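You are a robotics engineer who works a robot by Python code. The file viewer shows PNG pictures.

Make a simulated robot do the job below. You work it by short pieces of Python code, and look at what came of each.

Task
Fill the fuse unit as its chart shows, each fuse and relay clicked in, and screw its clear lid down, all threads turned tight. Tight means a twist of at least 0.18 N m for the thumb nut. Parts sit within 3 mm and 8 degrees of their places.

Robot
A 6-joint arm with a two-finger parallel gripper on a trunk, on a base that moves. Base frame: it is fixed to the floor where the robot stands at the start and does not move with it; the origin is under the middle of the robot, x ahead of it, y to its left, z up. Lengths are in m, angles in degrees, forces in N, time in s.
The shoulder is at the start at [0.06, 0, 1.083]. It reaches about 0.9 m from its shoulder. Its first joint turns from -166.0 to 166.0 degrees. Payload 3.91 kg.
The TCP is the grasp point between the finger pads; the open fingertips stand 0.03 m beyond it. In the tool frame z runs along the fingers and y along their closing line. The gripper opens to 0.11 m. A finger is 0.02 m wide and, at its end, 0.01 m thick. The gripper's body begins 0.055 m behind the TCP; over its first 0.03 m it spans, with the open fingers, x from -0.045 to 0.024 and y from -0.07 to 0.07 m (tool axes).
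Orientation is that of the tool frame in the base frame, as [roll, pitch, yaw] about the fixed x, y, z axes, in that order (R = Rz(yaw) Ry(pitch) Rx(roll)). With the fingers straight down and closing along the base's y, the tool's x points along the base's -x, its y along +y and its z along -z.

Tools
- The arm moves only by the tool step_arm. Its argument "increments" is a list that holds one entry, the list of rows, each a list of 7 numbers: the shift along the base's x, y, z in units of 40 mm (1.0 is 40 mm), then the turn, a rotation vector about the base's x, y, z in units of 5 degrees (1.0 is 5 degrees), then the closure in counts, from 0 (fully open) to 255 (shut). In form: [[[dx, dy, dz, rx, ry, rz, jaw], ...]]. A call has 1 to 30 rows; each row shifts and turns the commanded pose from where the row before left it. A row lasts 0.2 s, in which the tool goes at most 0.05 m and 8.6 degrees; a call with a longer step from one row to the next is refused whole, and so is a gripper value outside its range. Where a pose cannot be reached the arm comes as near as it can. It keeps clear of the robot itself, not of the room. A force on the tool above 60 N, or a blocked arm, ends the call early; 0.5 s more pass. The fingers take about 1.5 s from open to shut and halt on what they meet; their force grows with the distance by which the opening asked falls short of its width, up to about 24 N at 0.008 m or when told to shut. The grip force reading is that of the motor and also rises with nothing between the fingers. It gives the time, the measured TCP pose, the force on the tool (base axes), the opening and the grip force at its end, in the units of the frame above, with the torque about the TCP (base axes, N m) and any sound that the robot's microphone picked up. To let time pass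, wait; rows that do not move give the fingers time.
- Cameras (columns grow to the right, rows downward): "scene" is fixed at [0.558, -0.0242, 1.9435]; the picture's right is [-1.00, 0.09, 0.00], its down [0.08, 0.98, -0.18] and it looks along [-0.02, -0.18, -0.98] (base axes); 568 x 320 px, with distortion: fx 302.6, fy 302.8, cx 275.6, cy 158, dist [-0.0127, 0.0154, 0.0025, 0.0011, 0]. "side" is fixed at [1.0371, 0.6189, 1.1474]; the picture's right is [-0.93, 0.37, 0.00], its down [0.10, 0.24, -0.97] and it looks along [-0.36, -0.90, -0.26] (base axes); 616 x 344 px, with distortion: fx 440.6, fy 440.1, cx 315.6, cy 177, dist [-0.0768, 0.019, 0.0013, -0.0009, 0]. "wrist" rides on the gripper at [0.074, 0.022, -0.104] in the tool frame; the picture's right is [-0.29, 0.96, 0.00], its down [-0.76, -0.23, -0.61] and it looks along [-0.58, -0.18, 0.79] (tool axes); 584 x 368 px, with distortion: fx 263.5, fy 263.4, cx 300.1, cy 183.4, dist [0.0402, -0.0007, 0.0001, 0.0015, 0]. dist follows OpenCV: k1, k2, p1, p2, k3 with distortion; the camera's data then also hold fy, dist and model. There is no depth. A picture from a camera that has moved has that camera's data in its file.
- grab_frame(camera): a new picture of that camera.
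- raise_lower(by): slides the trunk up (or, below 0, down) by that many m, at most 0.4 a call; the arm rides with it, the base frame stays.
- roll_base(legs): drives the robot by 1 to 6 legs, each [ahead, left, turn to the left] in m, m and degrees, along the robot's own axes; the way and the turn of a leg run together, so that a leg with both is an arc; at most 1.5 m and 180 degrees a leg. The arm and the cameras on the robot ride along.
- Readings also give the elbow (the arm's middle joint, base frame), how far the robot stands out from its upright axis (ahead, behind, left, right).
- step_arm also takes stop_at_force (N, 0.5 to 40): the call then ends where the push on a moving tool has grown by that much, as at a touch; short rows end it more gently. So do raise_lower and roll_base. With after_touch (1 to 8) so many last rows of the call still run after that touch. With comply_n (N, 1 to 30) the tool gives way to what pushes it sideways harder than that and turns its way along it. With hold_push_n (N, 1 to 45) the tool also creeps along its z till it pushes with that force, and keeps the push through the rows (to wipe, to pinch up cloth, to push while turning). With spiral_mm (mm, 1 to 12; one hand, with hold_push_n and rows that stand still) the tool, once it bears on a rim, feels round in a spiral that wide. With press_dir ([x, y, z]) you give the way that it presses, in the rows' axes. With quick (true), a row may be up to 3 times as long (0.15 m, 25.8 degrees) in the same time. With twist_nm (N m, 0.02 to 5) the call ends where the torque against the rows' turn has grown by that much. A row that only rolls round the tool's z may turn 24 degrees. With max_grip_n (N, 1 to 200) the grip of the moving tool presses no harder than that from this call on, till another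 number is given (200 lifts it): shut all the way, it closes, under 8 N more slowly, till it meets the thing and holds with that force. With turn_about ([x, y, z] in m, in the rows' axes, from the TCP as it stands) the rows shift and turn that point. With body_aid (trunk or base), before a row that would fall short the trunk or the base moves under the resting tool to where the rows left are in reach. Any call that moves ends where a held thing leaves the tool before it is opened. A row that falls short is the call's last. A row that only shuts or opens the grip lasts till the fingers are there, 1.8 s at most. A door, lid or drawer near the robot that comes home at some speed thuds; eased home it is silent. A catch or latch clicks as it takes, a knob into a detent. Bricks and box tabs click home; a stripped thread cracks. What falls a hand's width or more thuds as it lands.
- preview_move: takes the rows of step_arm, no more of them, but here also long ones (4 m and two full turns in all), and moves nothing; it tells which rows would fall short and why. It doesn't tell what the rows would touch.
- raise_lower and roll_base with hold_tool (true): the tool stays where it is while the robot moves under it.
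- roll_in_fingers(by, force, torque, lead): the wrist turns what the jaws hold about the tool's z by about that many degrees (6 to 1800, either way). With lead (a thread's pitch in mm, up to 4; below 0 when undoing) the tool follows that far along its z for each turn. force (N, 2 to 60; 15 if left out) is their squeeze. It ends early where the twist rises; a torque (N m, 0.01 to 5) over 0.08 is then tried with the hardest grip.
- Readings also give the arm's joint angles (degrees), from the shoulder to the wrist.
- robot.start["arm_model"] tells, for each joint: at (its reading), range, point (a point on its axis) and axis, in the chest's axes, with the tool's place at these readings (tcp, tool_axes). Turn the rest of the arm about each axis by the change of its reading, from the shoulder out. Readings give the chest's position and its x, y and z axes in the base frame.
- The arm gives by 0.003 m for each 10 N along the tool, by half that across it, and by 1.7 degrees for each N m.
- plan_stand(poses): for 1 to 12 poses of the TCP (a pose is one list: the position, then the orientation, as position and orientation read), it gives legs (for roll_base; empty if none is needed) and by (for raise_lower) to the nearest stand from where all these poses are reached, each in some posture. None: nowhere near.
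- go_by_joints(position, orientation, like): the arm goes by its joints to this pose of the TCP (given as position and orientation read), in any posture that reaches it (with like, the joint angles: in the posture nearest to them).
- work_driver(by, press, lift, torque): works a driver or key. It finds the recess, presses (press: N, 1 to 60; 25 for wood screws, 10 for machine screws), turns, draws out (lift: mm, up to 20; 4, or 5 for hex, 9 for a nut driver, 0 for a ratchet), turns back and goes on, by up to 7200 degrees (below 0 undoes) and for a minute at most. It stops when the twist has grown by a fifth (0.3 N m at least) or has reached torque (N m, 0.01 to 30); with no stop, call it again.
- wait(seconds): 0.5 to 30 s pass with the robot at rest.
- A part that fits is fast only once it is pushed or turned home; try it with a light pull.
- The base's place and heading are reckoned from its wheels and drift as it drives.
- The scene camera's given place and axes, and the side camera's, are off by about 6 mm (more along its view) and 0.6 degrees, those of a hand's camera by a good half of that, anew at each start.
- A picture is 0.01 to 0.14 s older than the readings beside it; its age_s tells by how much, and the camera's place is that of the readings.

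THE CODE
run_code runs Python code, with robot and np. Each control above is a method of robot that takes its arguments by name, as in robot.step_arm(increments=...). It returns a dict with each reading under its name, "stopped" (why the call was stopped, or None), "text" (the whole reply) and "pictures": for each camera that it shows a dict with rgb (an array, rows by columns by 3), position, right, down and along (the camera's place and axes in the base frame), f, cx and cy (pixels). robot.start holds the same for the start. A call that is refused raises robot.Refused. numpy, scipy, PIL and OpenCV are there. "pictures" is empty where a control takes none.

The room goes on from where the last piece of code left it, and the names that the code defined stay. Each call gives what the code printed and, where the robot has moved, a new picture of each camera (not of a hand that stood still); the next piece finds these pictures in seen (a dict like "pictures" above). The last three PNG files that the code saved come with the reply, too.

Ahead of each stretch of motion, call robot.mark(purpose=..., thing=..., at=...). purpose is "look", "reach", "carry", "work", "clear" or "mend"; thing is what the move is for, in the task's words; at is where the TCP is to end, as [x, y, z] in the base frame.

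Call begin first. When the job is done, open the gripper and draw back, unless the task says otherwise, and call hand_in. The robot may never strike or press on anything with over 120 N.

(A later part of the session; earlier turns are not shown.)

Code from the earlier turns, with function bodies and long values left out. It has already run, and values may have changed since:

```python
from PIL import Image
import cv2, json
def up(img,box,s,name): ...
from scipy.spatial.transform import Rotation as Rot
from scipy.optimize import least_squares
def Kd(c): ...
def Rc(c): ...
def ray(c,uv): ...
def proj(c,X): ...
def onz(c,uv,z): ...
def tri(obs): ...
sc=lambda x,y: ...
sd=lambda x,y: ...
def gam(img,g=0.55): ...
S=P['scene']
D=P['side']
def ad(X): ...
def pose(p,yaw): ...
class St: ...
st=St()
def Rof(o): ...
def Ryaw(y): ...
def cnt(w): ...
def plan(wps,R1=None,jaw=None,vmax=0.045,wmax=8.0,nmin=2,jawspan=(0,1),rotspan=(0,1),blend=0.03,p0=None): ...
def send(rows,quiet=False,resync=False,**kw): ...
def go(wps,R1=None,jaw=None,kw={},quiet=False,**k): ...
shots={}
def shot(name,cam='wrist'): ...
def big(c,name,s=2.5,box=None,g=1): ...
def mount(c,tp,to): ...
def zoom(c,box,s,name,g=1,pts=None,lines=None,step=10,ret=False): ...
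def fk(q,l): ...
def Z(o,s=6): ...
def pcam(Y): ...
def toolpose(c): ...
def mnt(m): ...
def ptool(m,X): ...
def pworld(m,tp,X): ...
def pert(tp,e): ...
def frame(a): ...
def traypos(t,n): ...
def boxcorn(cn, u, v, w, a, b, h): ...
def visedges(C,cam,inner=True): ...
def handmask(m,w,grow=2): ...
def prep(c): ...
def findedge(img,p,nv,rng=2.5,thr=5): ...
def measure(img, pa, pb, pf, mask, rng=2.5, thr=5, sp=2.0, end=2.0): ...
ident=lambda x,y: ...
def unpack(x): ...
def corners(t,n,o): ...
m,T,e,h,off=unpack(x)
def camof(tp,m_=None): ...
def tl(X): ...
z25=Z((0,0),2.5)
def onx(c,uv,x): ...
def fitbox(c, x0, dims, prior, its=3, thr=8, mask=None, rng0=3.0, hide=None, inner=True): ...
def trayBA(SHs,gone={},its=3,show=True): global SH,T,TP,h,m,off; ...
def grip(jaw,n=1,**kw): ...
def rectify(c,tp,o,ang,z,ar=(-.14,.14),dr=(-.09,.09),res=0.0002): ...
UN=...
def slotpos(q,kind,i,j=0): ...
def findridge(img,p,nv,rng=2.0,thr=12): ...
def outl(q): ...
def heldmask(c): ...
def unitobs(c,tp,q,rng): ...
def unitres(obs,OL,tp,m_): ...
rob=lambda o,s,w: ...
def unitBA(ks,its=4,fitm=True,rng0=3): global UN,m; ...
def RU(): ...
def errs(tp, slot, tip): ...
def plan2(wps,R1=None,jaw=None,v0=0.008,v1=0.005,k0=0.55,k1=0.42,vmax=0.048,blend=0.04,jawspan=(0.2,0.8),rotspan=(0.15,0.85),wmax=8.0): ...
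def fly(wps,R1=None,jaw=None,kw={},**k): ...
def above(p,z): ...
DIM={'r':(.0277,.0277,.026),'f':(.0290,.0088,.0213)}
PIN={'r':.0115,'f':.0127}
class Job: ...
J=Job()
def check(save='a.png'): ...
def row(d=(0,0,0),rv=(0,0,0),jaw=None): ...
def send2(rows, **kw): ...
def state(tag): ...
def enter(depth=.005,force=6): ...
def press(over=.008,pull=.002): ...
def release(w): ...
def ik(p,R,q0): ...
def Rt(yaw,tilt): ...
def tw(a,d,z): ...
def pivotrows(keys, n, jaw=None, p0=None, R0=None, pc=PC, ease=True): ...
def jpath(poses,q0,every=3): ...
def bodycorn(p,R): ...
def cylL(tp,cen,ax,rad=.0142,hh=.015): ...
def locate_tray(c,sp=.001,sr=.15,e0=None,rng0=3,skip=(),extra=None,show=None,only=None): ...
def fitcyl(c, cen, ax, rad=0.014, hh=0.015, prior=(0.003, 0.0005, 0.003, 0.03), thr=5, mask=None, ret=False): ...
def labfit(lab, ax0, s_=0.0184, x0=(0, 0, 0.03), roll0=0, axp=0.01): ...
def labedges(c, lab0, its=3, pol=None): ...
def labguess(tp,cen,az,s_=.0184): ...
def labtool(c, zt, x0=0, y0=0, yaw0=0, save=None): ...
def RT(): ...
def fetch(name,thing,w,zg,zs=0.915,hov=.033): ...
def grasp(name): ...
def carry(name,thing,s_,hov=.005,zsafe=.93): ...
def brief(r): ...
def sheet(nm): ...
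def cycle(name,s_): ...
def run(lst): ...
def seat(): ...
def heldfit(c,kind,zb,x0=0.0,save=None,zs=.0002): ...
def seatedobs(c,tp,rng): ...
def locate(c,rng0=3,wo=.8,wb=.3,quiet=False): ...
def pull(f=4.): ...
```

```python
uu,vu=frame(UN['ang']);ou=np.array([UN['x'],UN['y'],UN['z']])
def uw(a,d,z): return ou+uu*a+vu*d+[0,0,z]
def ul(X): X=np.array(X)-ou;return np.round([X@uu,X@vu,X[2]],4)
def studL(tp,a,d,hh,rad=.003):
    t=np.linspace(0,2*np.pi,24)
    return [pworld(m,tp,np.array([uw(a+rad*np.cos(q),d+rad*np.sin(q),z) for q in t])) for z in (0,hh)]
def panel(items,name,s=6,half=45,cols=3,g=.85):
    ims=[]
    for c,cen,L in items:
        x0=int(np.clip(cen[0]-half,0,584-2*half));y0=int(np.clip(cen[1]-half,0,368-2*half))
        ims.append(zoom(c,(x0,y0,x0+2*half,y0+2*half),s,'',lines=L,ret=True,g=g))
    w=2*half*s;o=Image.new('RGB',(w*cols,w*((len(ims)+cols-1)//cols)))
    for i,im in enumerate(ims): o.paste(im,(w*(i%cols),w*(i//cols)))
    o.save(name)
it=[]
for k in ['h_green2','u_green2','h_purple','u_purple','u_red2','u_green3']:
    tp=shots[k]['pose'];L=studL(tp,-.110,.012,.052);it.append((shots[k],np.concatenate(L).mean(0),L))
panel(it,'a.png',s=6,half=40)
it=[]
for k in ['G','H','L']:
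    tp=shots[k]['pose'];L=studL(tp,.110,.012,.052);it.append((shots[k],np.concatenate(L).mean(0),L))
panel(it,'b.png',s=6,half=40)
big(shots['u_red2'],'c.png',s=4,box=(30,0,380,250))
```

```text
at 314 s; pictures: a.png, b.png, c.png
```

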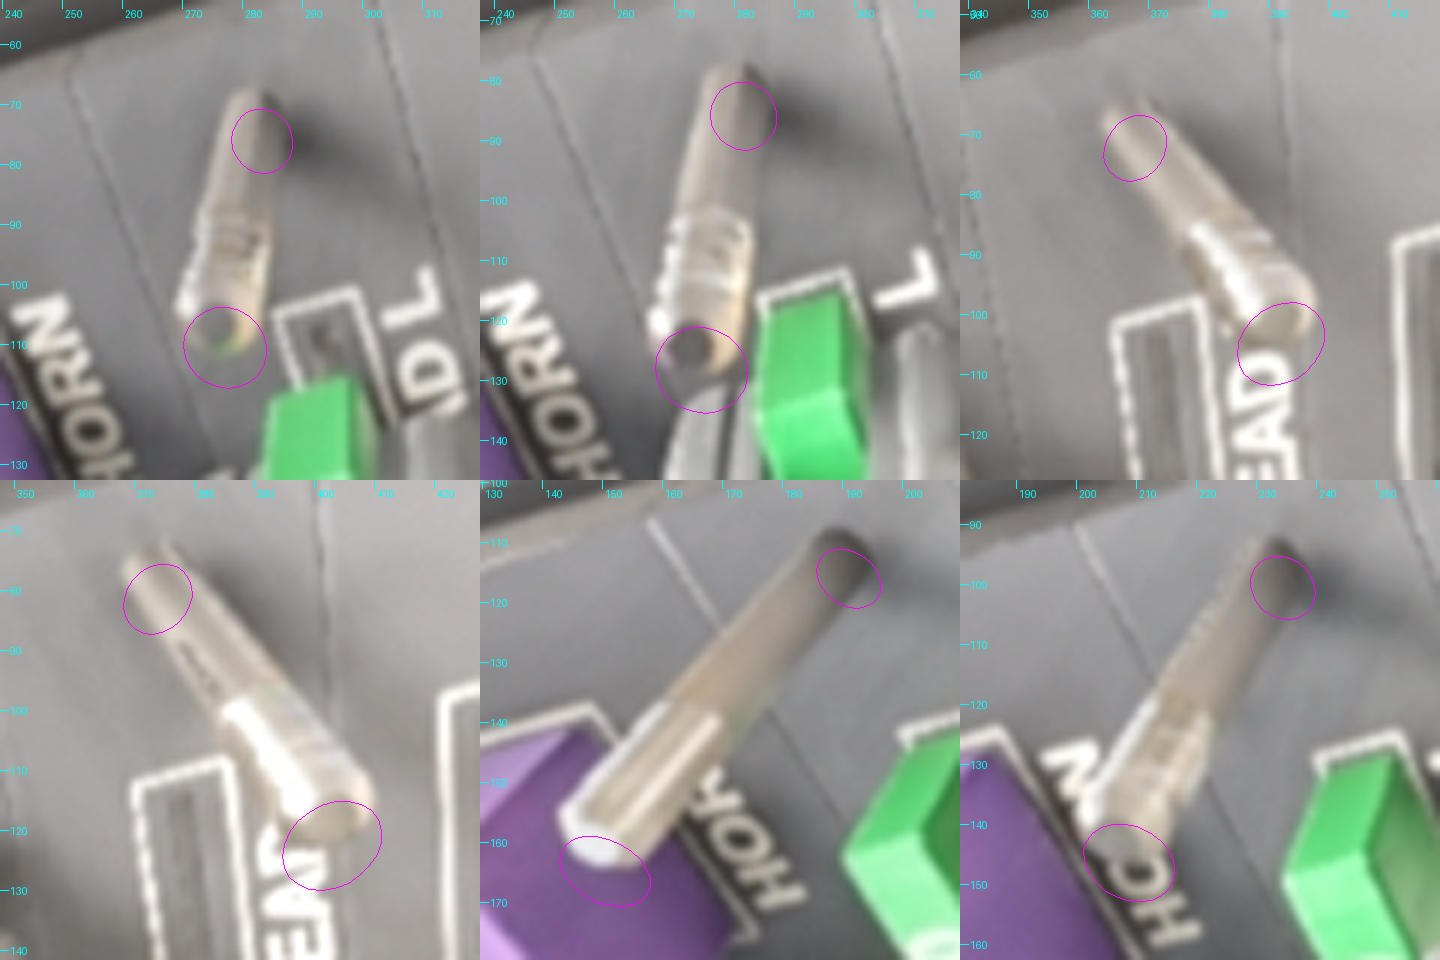

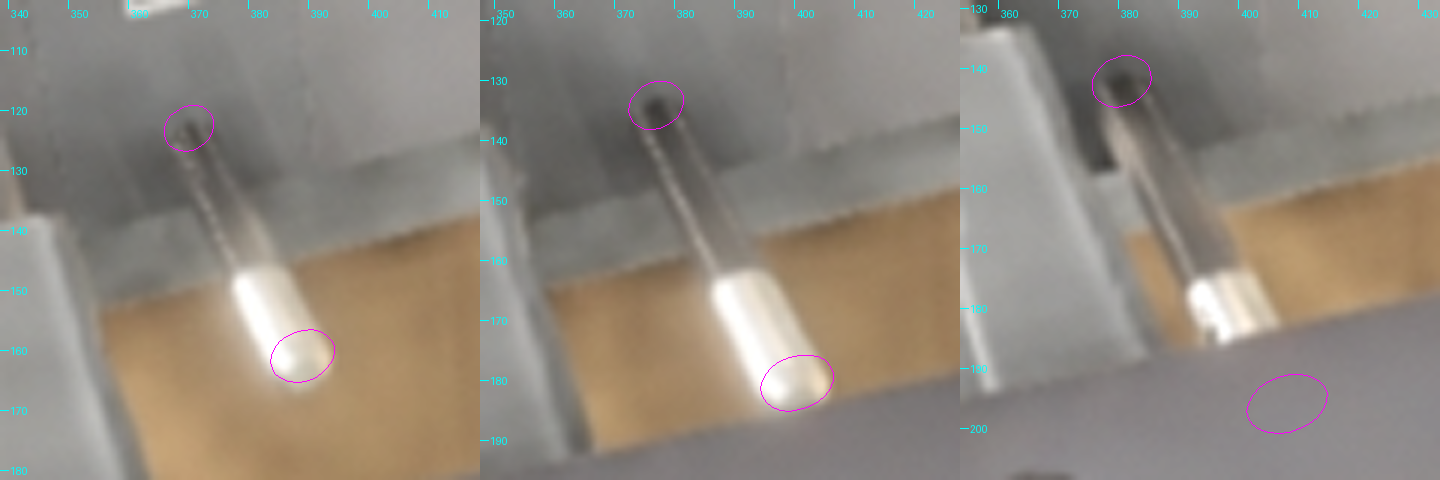

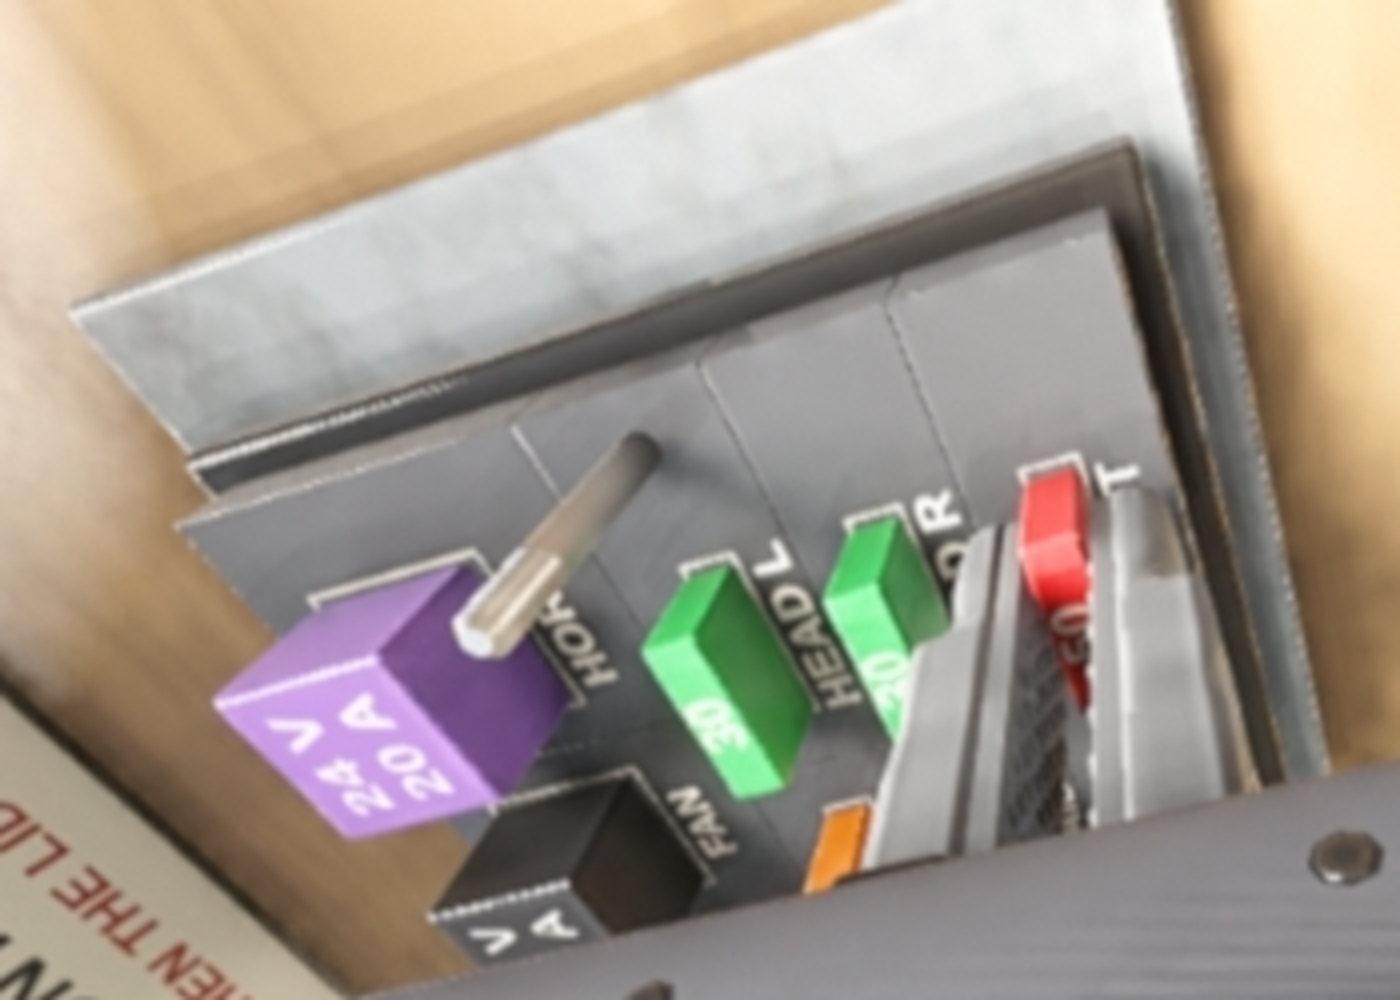

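```python
def porig(k,a):
    L=studL(shots[k]['pose'],a,.012,.052);cen=np.concatenate(L).mean(0)
    return int(np.clip(cen[0]-40,0,504)),int(np.clip(cen[1]-40,0,288))
o=[(camof(shots[k]['pose']),Z(porig(k,-.11),6)(*p)) for k,p in [('h_green2',(221,332)),('u_green2',(211,347)),('h_purple',(317,324)),('u_purple',(326,342)),('u_red2',(114,370)),('u_green3',(164,365))]]
X,e_=tri(o);print('stud R tip',ul(X),e_);zt_=X[2]
for k,p in [('G',(303,360)),('H',(318,388))]: print('stud L tip',ul(onz(camof(shots[k]['pose']),Z(porig(k,.11),6)(*p),zt_)))
cU=camof(shots['u_red2']['pose']);z4=Z((30,0),4)
print('thread start',ul(tri([(cU,z4(527,562)),(camof(shots['u_purple']['pose']),Z(porig('u_purple',-.11),6)(262,228))])[0]))
print('top corners',[ul(onz(cU,z4(*p),UN['z'])) for p in[(178,527),(1108,232)]])
for z in(-.010,-.012,-.014): print('ledge',z,[ul(onz(cU,z4(*p),UN['z']+z)) for p in[(188,468),(1136,150)]],'foot of block',ul(onz(cU,z4(1100,208),UN['z']+z)))
# lid
for k in ['D','M','g_black2','a_black2','a_purple','g_purple']: 
    if 'pose' not in shots[k]: shots[k]['pose']=toolpose(shots[k])
big(shots['a_black2'],'a.png',s=4,box=(0,0,300,300),g=1.1)
big(shots['a_purple'],'b.png',s=4,box=(0,0,300,300),g=1.1)
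big(shots['V2'],'c.png',s=4,box=(0,0,300,368),g=1.1)
```

```text
stud R tip [-0.1113  0.0121  0.0514] [array([-0.4, -0.7]), array([0.5, 0.3]), array([-0.2,  0. ]), array([0.1, 0.3]), array([0.4, 0.4]), array([-0.5, -0.4])]
stud L tip [0.1109 0.0119 0.0514]
stud L tip [0.111  0.0118 0.0514]
thread start [-0.1135  0.0119  0.0362]
top corners [array([-0.1207,  0.0837,  0.    ]), array([-0.1207, -0.0614,  0.    ])]
ledge -0.01 [array([-0.1263,  0.0847, -0.01  ]), array([-0.1269, -0.0671, -0.01  ])] foot of block [-0.1218 -0.0608 -0.01  ]
ledge -0.012 [array([-0.126 ,  0.0867, -0.012 ]), array([-0.1266, -0.0671, -0.012 ])] foot of block [-0.1214 -0.0607 -0.012 ]
ledge -0.014 [array([-0.1256,  0.0886, -0.014 ]), array([-0.1263, -0.0671, -0.014 ])] foot of block [-0.1211 -0.0606 -0.014 ]
at 314 s; pictures: a.png, b.png, c.png
```

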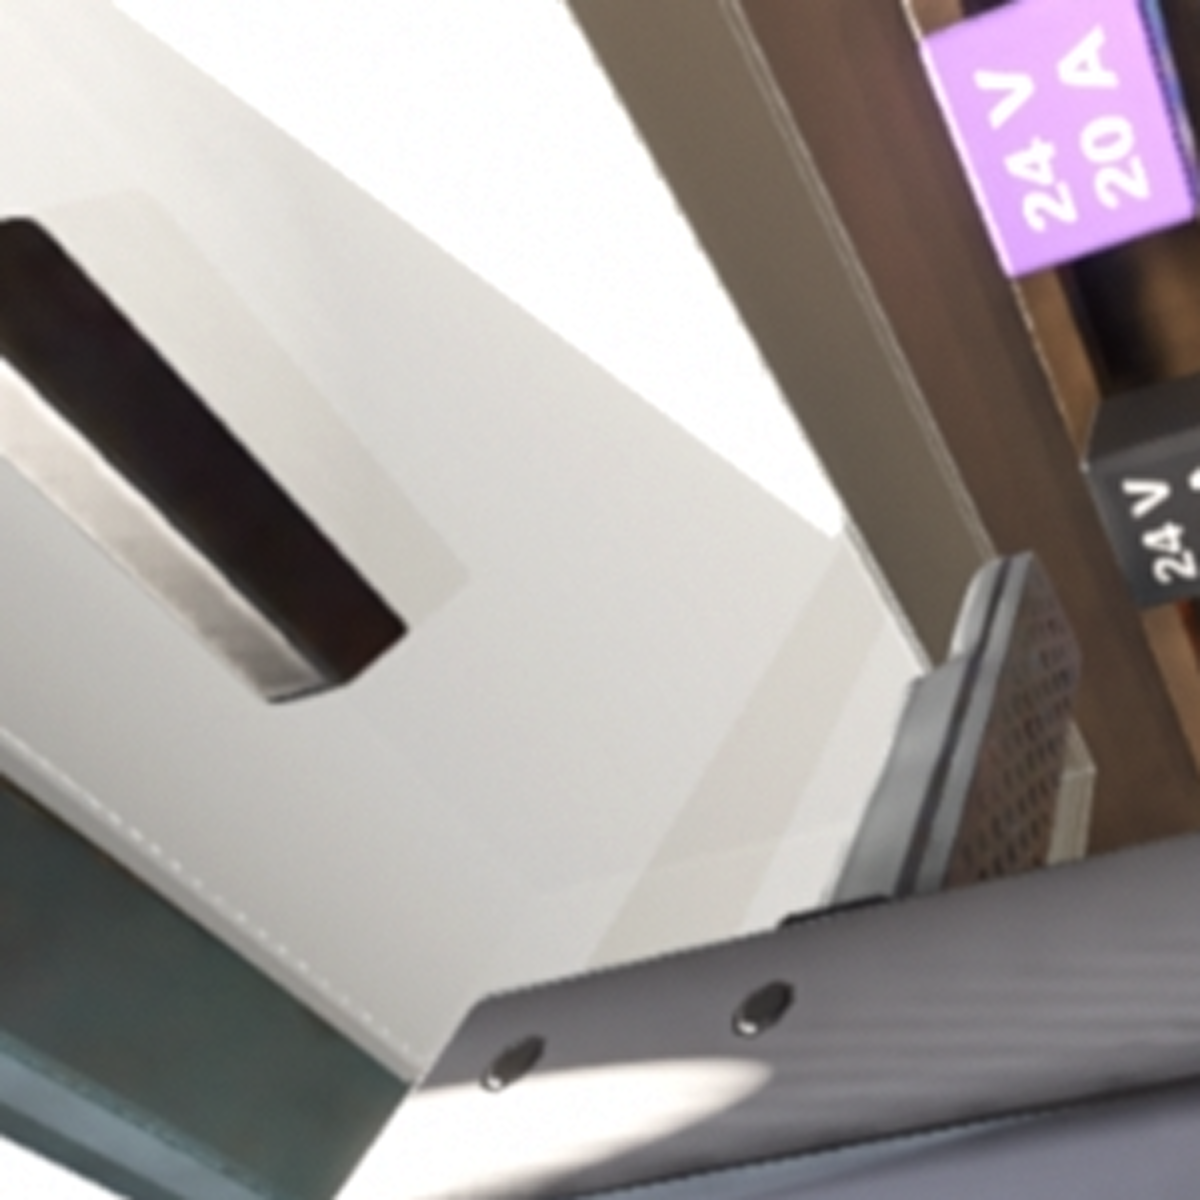

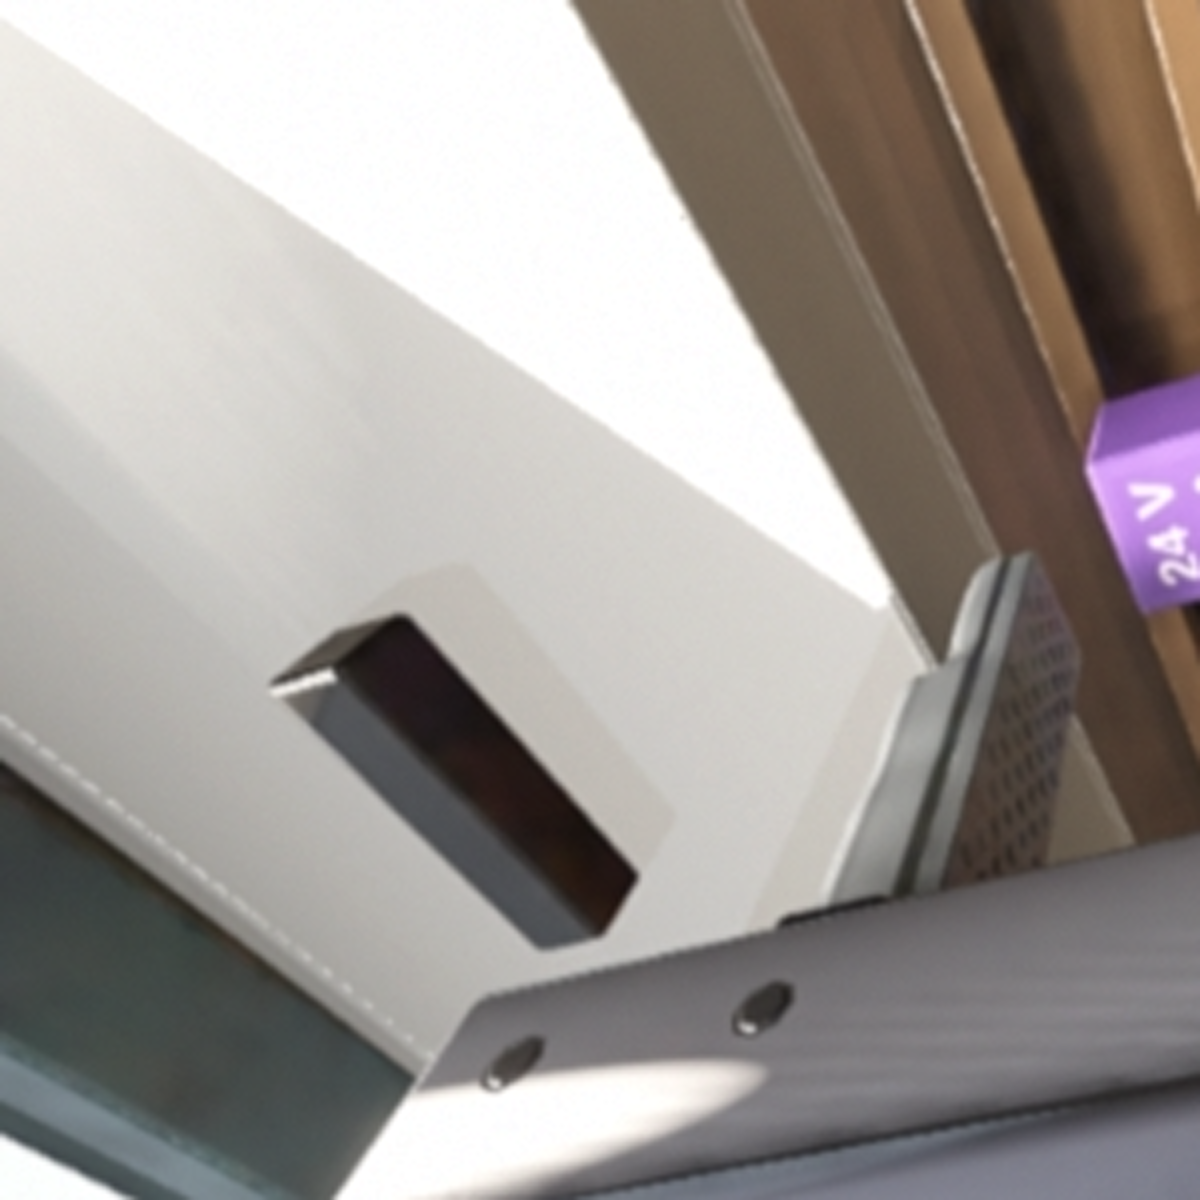

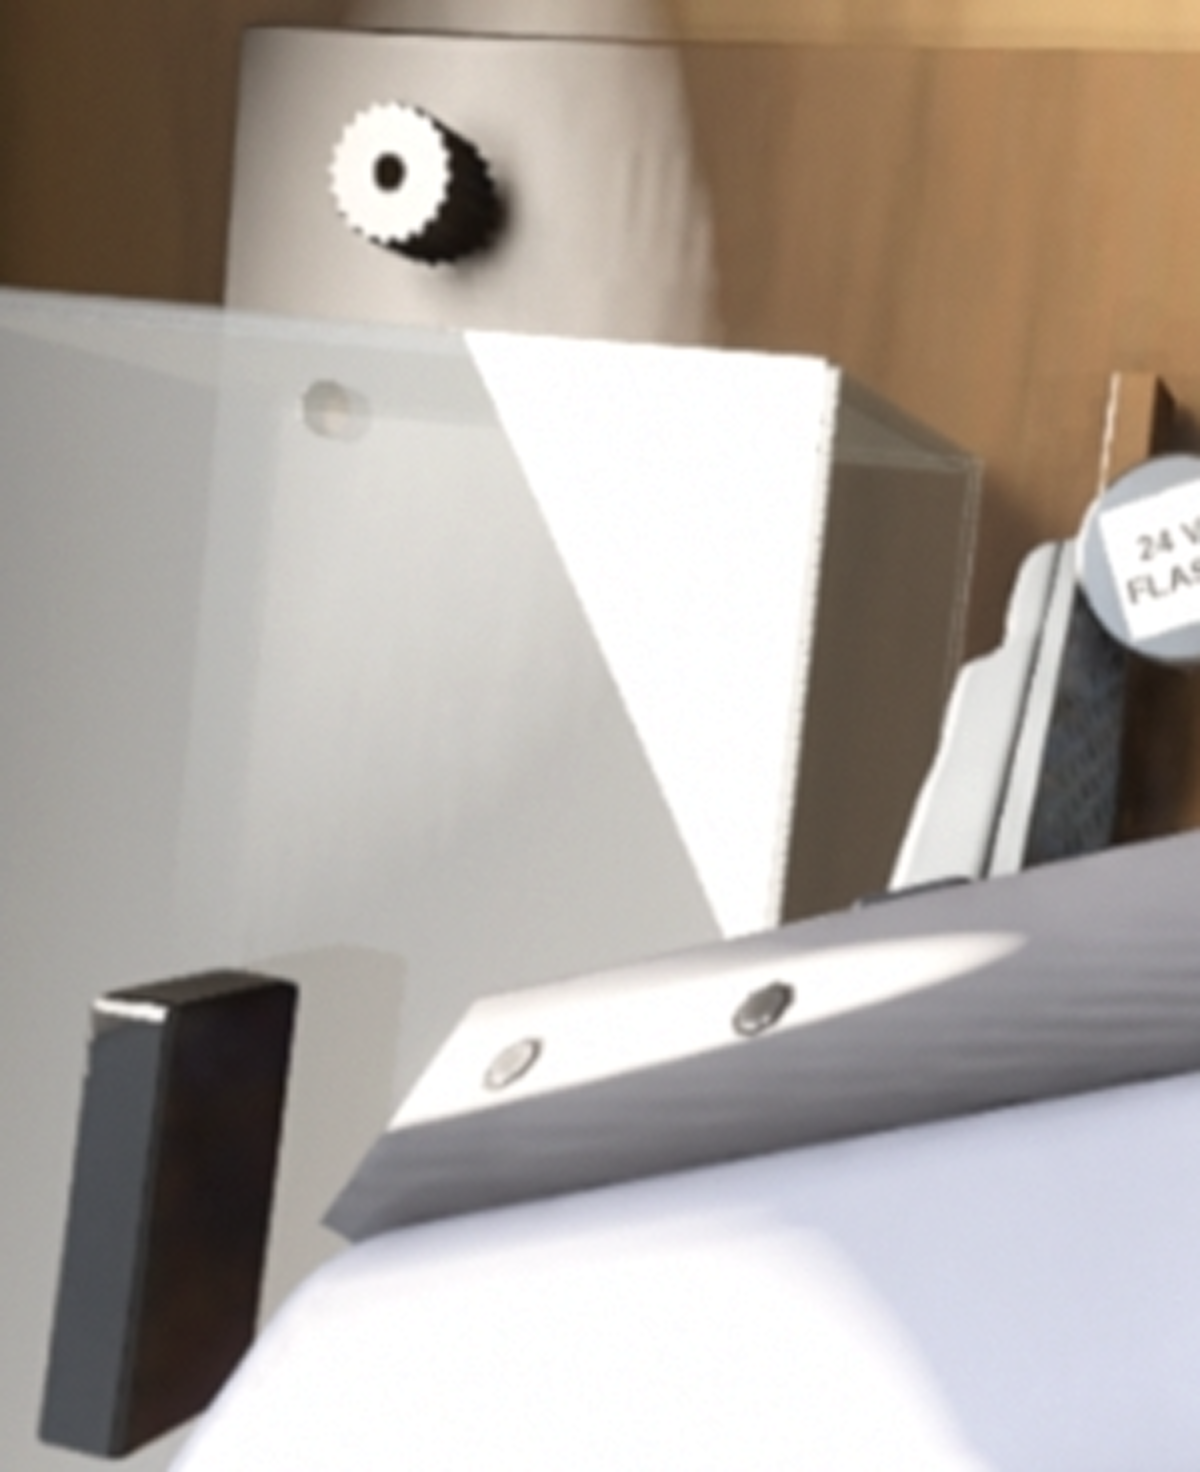

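```python
ut,vt=frame(T['ang']);ot=np.array([T['x'],T['y'],0])
for k in ['V2','V','Q','R']: shots[k]['pose']=toolpose(shots[k])
def mvbox(ks,x0,rng0=4,thr=6,its=5,topsonly=False):
    # x: along, depth, top z, yaw, a, b, h  (tray frame)
    x=np.array(x0,float)
    def CC(x):
        u,v=frame(T['ang']+x[3]);return boxcorn(tw(x[0],x[1],x[2]),u,v,np.array([0,0,1.]),*x[4:7])
    for it in range(its):
        C=CC(x);OB=[]
        for k in ks:
            c=shots[k];tp=c['pose'];cam=tp[0]+tp[1]@mnt(m)[0];mask=handmask(m,c['w']);obs=[]
            for a,b in visedges(C,cam):
                if topsonly and (a>3 or b>3): continue
                for s0,s1 in((0,.25),(.25,.5),(.5,.75),(.75,1)) if np.linalg.norm(C[a]-C[b])>.1 else ((0,1),):
                    A,B=C[a]+(C[b]-C[a])*s0,C[a]+(C[b]-C[a])*s1
                    if (((np.array([A,B])-tp[0])@tp[1]-mnt(m)[0])@mnt(m)[1][2]).min()<.05: continue
                    pf=lambda t:pworld(m,tp,A+(B-A)*t)
                    if np.abs(pf(.5)-[300,180]).max()>400: continue
                    obs+=[(a,b,s0+(s1-s0)*t,*q,*nv) for t,q,nv,g_ in measure(prep(c),pf(0),pf(1),pf,mask,rng=rng0 if it<3 else 2,thr=thr,sp=3)]
            OB.append(np.array(obs).reshape(-1,7))
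        def res(x):
            C=CC(x);o=[]
            for k,obs in zip(ks,OB):
                I=obs[:,:2].astype(int);X=C[I[:,0]]*(1-obs[:,2:3])+C[I[:,1]]*obs[:,2:3]
                o.append(((pworld(m,shots[k]['pose'],X)-obs[:,3:5])*obs[:,5:7]).sum(1))
            return np.r_[rob(np.concatenate(o),.6,.5),(x-x0)/.01]
        s=least_squares(res,x,x_scale=.001);x=s.x
    print(np.round(x,4),[len(o) for o in OB]);return x,CC(x)
ks=['A','B','C','D','a_black2','a_purple','M']
cP=camof(shots['a_purple']['pose']);cB=camof(shots['B']['pose']);cb2=camof(shots['a_black2']['pose']);z4=Z((0,0),4)
print('handle LB top',tl(tri([(cP,z4(540,950)),(cb2,z4(270,703)),(cB,z25(273,431))])[0]),'RB top',tl(tri([(cP,z4(269,689)),(cB,z25(124,268))])[0]),'LF foot',tl(tri([(cP,z4(638,877)),(cb2,z4(408,630)),(cB,z25(322,402))])[0]))
hx,HC=mvbox(ks,[-.107,.124,.858,0,.06,.012,.02])
lx,LC=mvbox(ks,[-.107,.124,.839,0,.25,.154,.052],rng0=5)
def boxlines(tp,C):
    cam=tp[0]+tp[1]@mnt(m)[0];L=[]
    for a,b in visedges(C,cam):
        X=C[a]+(C[b]-C[a])*np.linspace(0,1,20)[:,None];X=X[(((X-tp[0])@tp[1]-mnt(m)[0])@mnt(m)[1][2])>.05]
        if len(X)>1: L.append(pworld(m,tp,X))
    return L
for k,nm in zip('ABC',('a.png','b.png','c.png')):
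    zoom(shots[k],(0,0,330,270),4,nm,lines=boxlines(shots[k]['pose'],HC)+boxlines(shots[k]['pose'],LC),step=20)
```

```text
handle LB top [-0.0777  0.1293  0.8561] RB top [-0.1376  0.1234  0.8613] LF foot [-0.0771  0.1185  0.8408]
[-0.1069  0.1238  0.8567  0.0043  0.0597  0.0105  0.0166] [2, 98, 66, 0, 127, 114, 0]
[-0.1067  0.1238  0.8395  0.0009  0.2514  0.1566  0.0499] [149, 164, 174, 191, 159, 157, 217]
at 314 s; pictures: a.png, b.png, c.png
```

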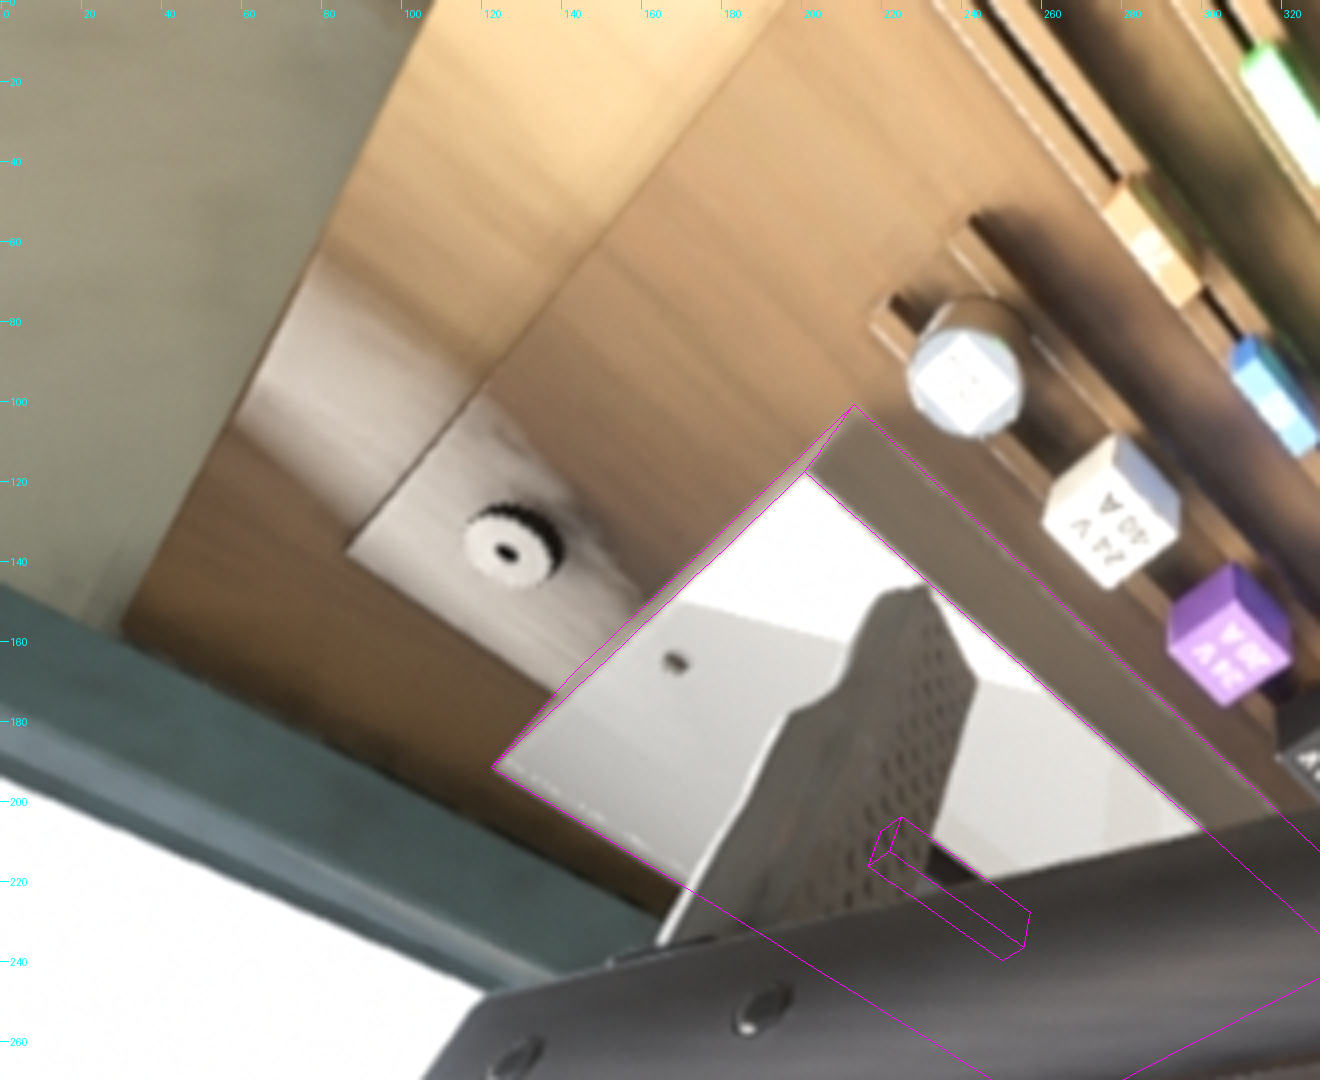

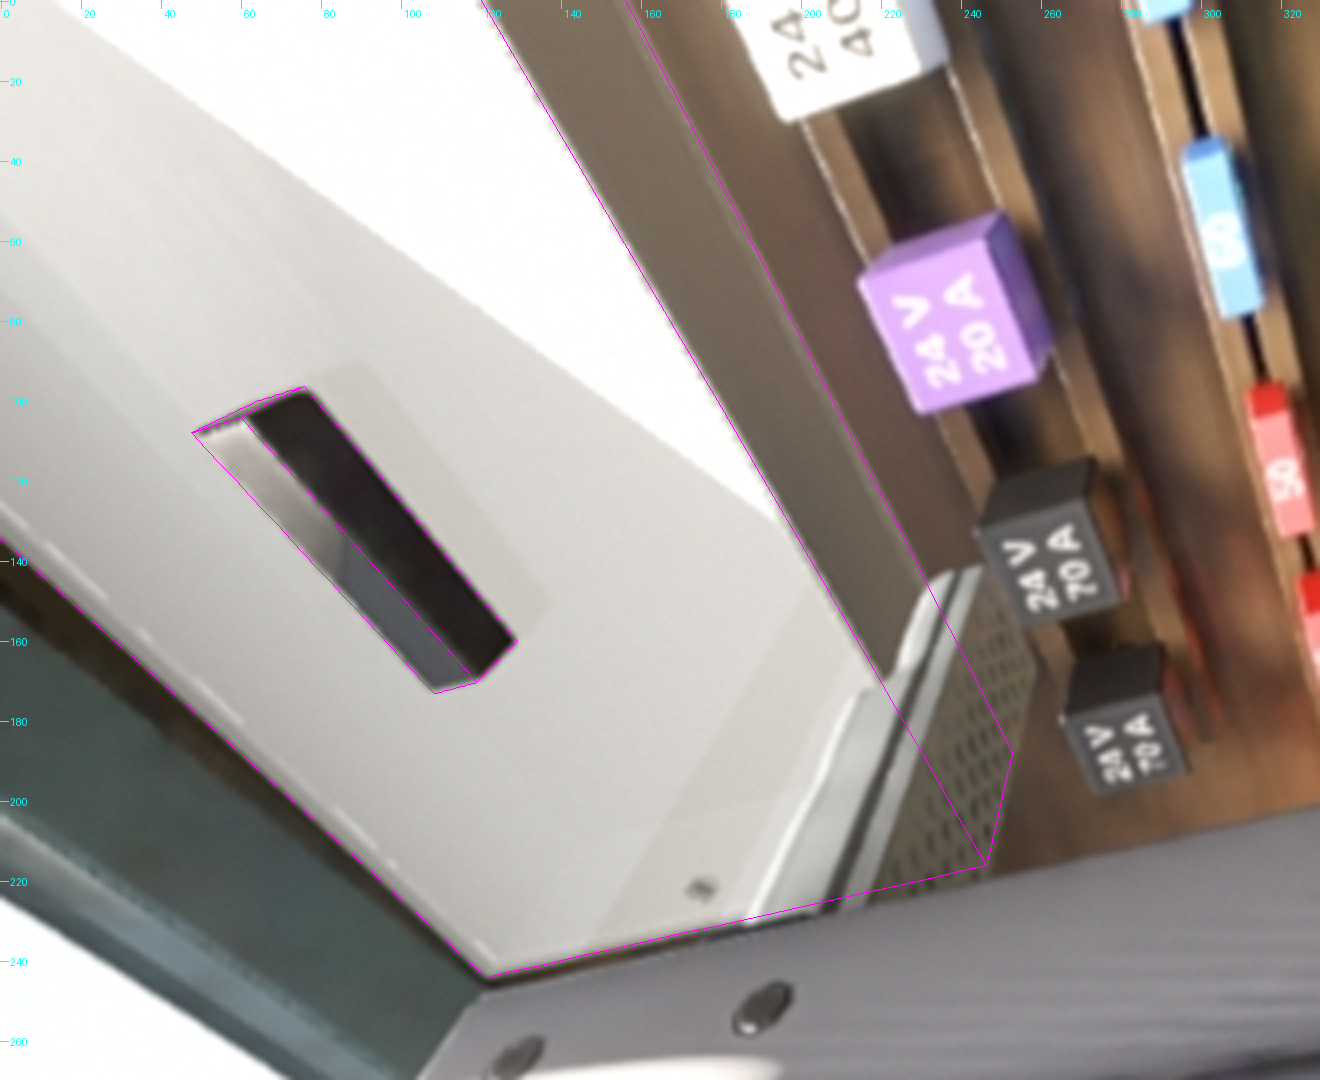

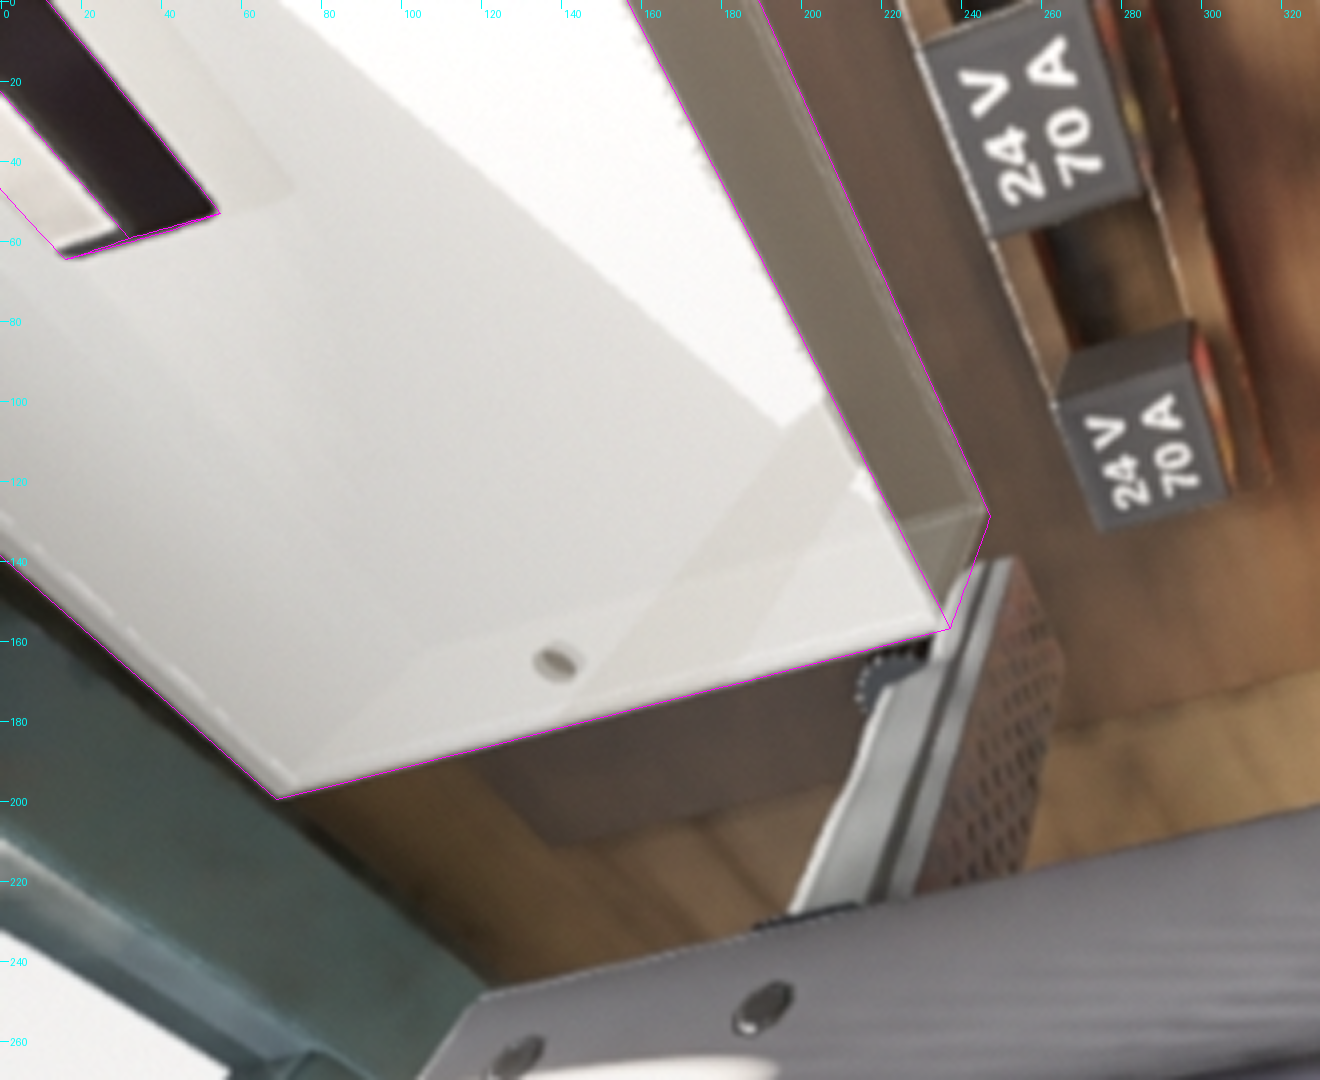

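```python
print('chart top right',ad(tri([(S,np.array([417,234])/2.5),(D,np.array([40+897/5,95+52/5]))])[0]))
release(.017)
gL=tw(-.1068,.1238,.8745);print(ad(gL))
robot.mark(purpose='reach',thing='clear lid',at=gL.tolist())
r=fly([above(st.p,.935),above(gL,.935),gL+[0,0,.028]],RT(),cnt(.034),blend=(0.03,0.022),k1=.35,v1=.006)
c=shot('a_lid');c['pose']=tp=toolpose(c)
def lidfit(c,x0,save=None,w=None,pri=(.003,.003,.0006,.003,.003,.02)):
    # lid top centre and rotation in the tool frame, from handle and rim
    x0=np.array(x0,float);x=x0.copy();cam=mnt(m)[0];mask=handmask(m,c['w'],2)
    def CC(x):
        R=Rot.from_rotvec(x[3:6]).as_matrix();a=(-R[:,0],-R[:,1],-R[:,2])
        return np.r_[boxcorn(x[:3],*a,.2514,.1566,.051),boxcorn(x[:3]-R[:,2]*.0172,*a,.0597,.0105,.0172)]
    for it in range(4):
        C=CC(x);obs=[];L=[]
        for o_ in (0,8):
            for a,b in visedges(C[o_:o_+8],cam):
                a+=o_;b+=o_;ns=6 if np.linalg.norm(C[a]-C[b])>.1 else 1
                for s0 in np.arange(ns)/ns:
                    A,B=C[a]+(C[b]-C[a])*s0,C[a]+(C[b]-C[a])*(s0+1/ns)
                    if ((np.array([A,B])-cam)@mnt(m)[1][2]).min()<.05: continue
                    pf=lambda t:ptool(m,A+(B-A)*t)
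                    if np.abs(pf(.5)-[300,180]).max()>400: continue
                    L.append(np.array([pf(t) for t in np.linspace(0,1,5)]))
                    obs+=[(a,b,s0+t/ns,*q,*nv) for t,q,nv,g_ in measure(prep(c),pf(0),pf(1),pf,mask,rng=4 if it<2 else 2,thr=5,sp=4 if o_==0 else 1.5)]
        obs=np.array(obs);I=obs[:,:2].astype(int)
        def res(x):
            C=CC(x);X=C[I[:,0]]*(1-obs[:,2:3])+C[I[:,1]]*obs[:,2:3]
            return np.r_[rob(((ptool(m,X)-obs[:,3:5])*obs[:,5:7]).sum(1),.5,.6),(x-x0)/np.array(pri)]
        x=least_squares(res,x,x_scale=.001).x
    print('  lid in tool mm',np.round(x[:3]*1e3,2),'rot deg',np.round(np.degrees(x[3:]),2),'n',len(obs))
    if save: zoom(c,(60,0,540,260),3,save,lines=L,step=20)
    return x
xp=(tw(-.1067,.1238,.8395)-tp[0])@tp[1];print(xp*1e3)
xl=lidfit(c,[*xp,0,0,0],'a.png')
```

```text
chart top right [0.345 0.902 1.042]
t 314.3 F [0.5, -0.4, 0.9] w 0.0168 cmd-meas [-1.8 -1.1  0.2]
[0.08  0.855 0.874]
t 318.4 F [0.3, -0.1, 0.0] w 0.034 cmd-meas [-3.2 -0.1  0.3]
[ 1.7987  1.221  62.531 ]
  lid in tool mm [ 1.62  1.2  64.01] rot deg [ 0.08 -0.11  0.49] n 211
at 318 s; pictures: scene, wrist, side, a.png
```

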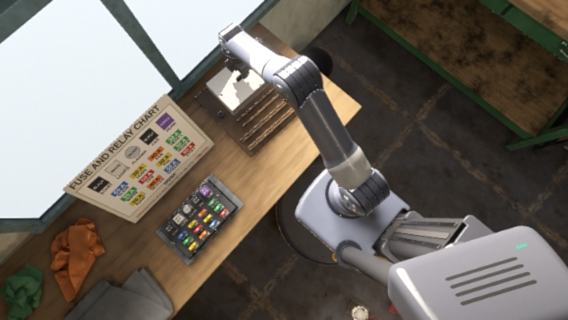

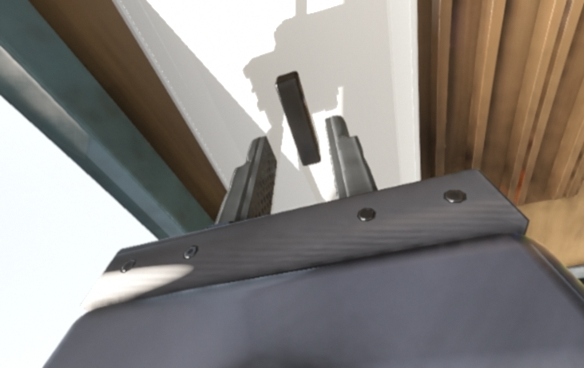

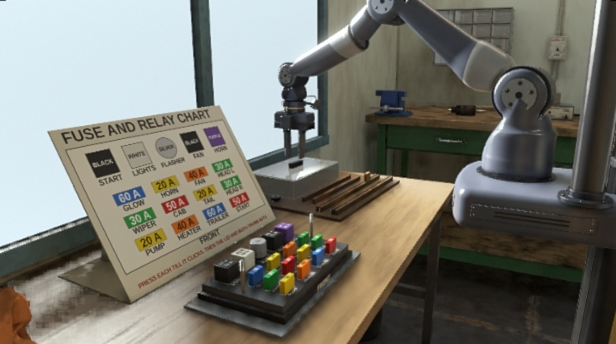

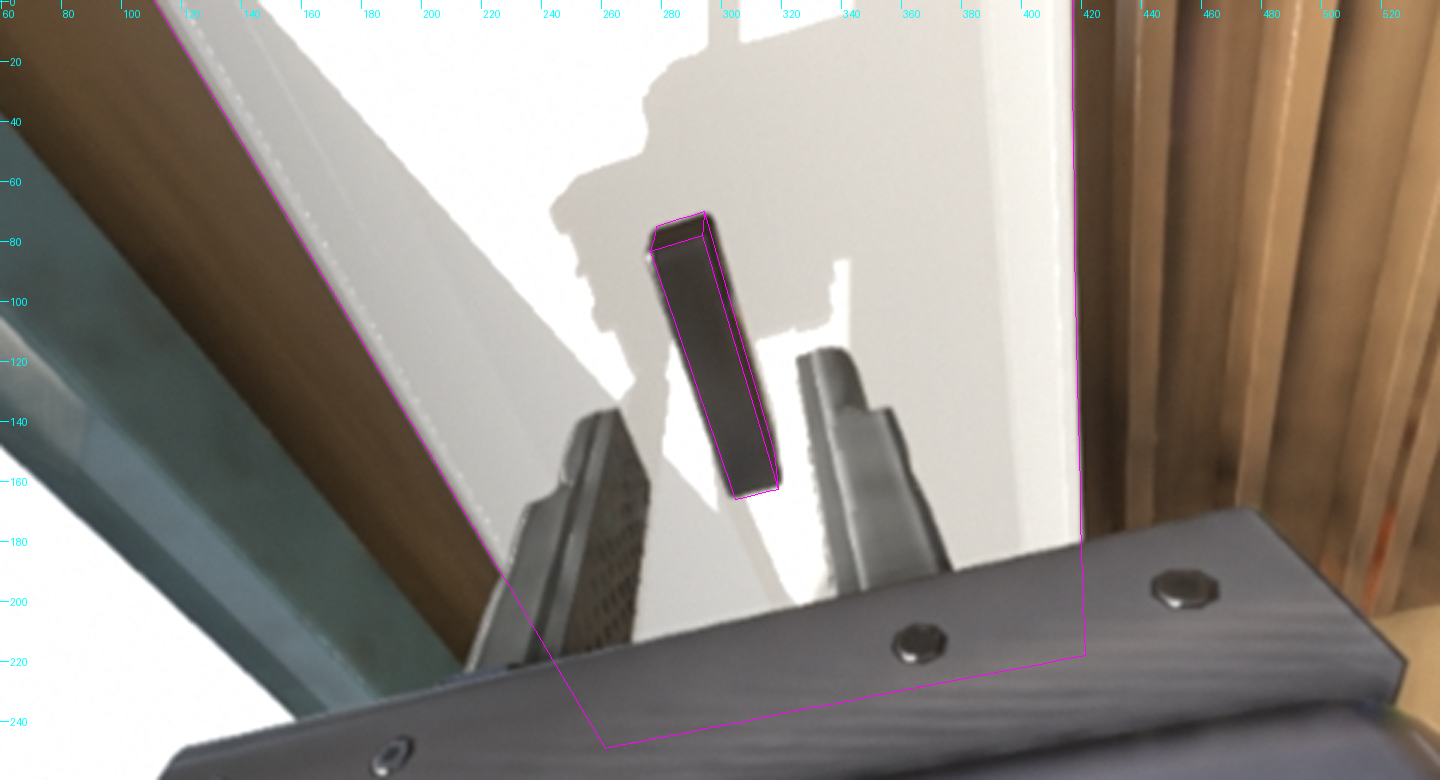

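```python
zoom(seen['side'],(180,205,365,340),7,'a.png',g=.9,step=20)
dl=tp[1]@np.array([xl[0],xl[1]-.0001,xl[2]-.035])
rv=np.array([0,0,-np.degrees(xl[5])])
rows=[row(dl*[1,1,.15],rv)]+[row(dl*[0,0,k]) for k in(.3,.3,.18,.07)]+[row(),row(jaw=255)]
r=send2(rows)
c=shot('g_lid');c['pose']=tp=toolpose(c);print(tp[0],r['orientation'])
xl=lidfit(c,[0,0,tp[0][2]-.839,0,0,0],'b.png',pri=(.003,.003,.001,.003,.003,.02))
```

```text
t 320.4 F [-0.4, 0.0, 3.4] w 0.0136 cmd-meas [-0.3 -0.6  0.6]
[ 0.6396 -0.5709  0.8731] [180.0, -0.2, -142.4]
  lid in tool mm [-1.   -0.24 35.35] rot deg [ 0.11 -0.19  0.01] n 169
at 320 s; pictures: scene, wrist, side, a.png, b.png
```

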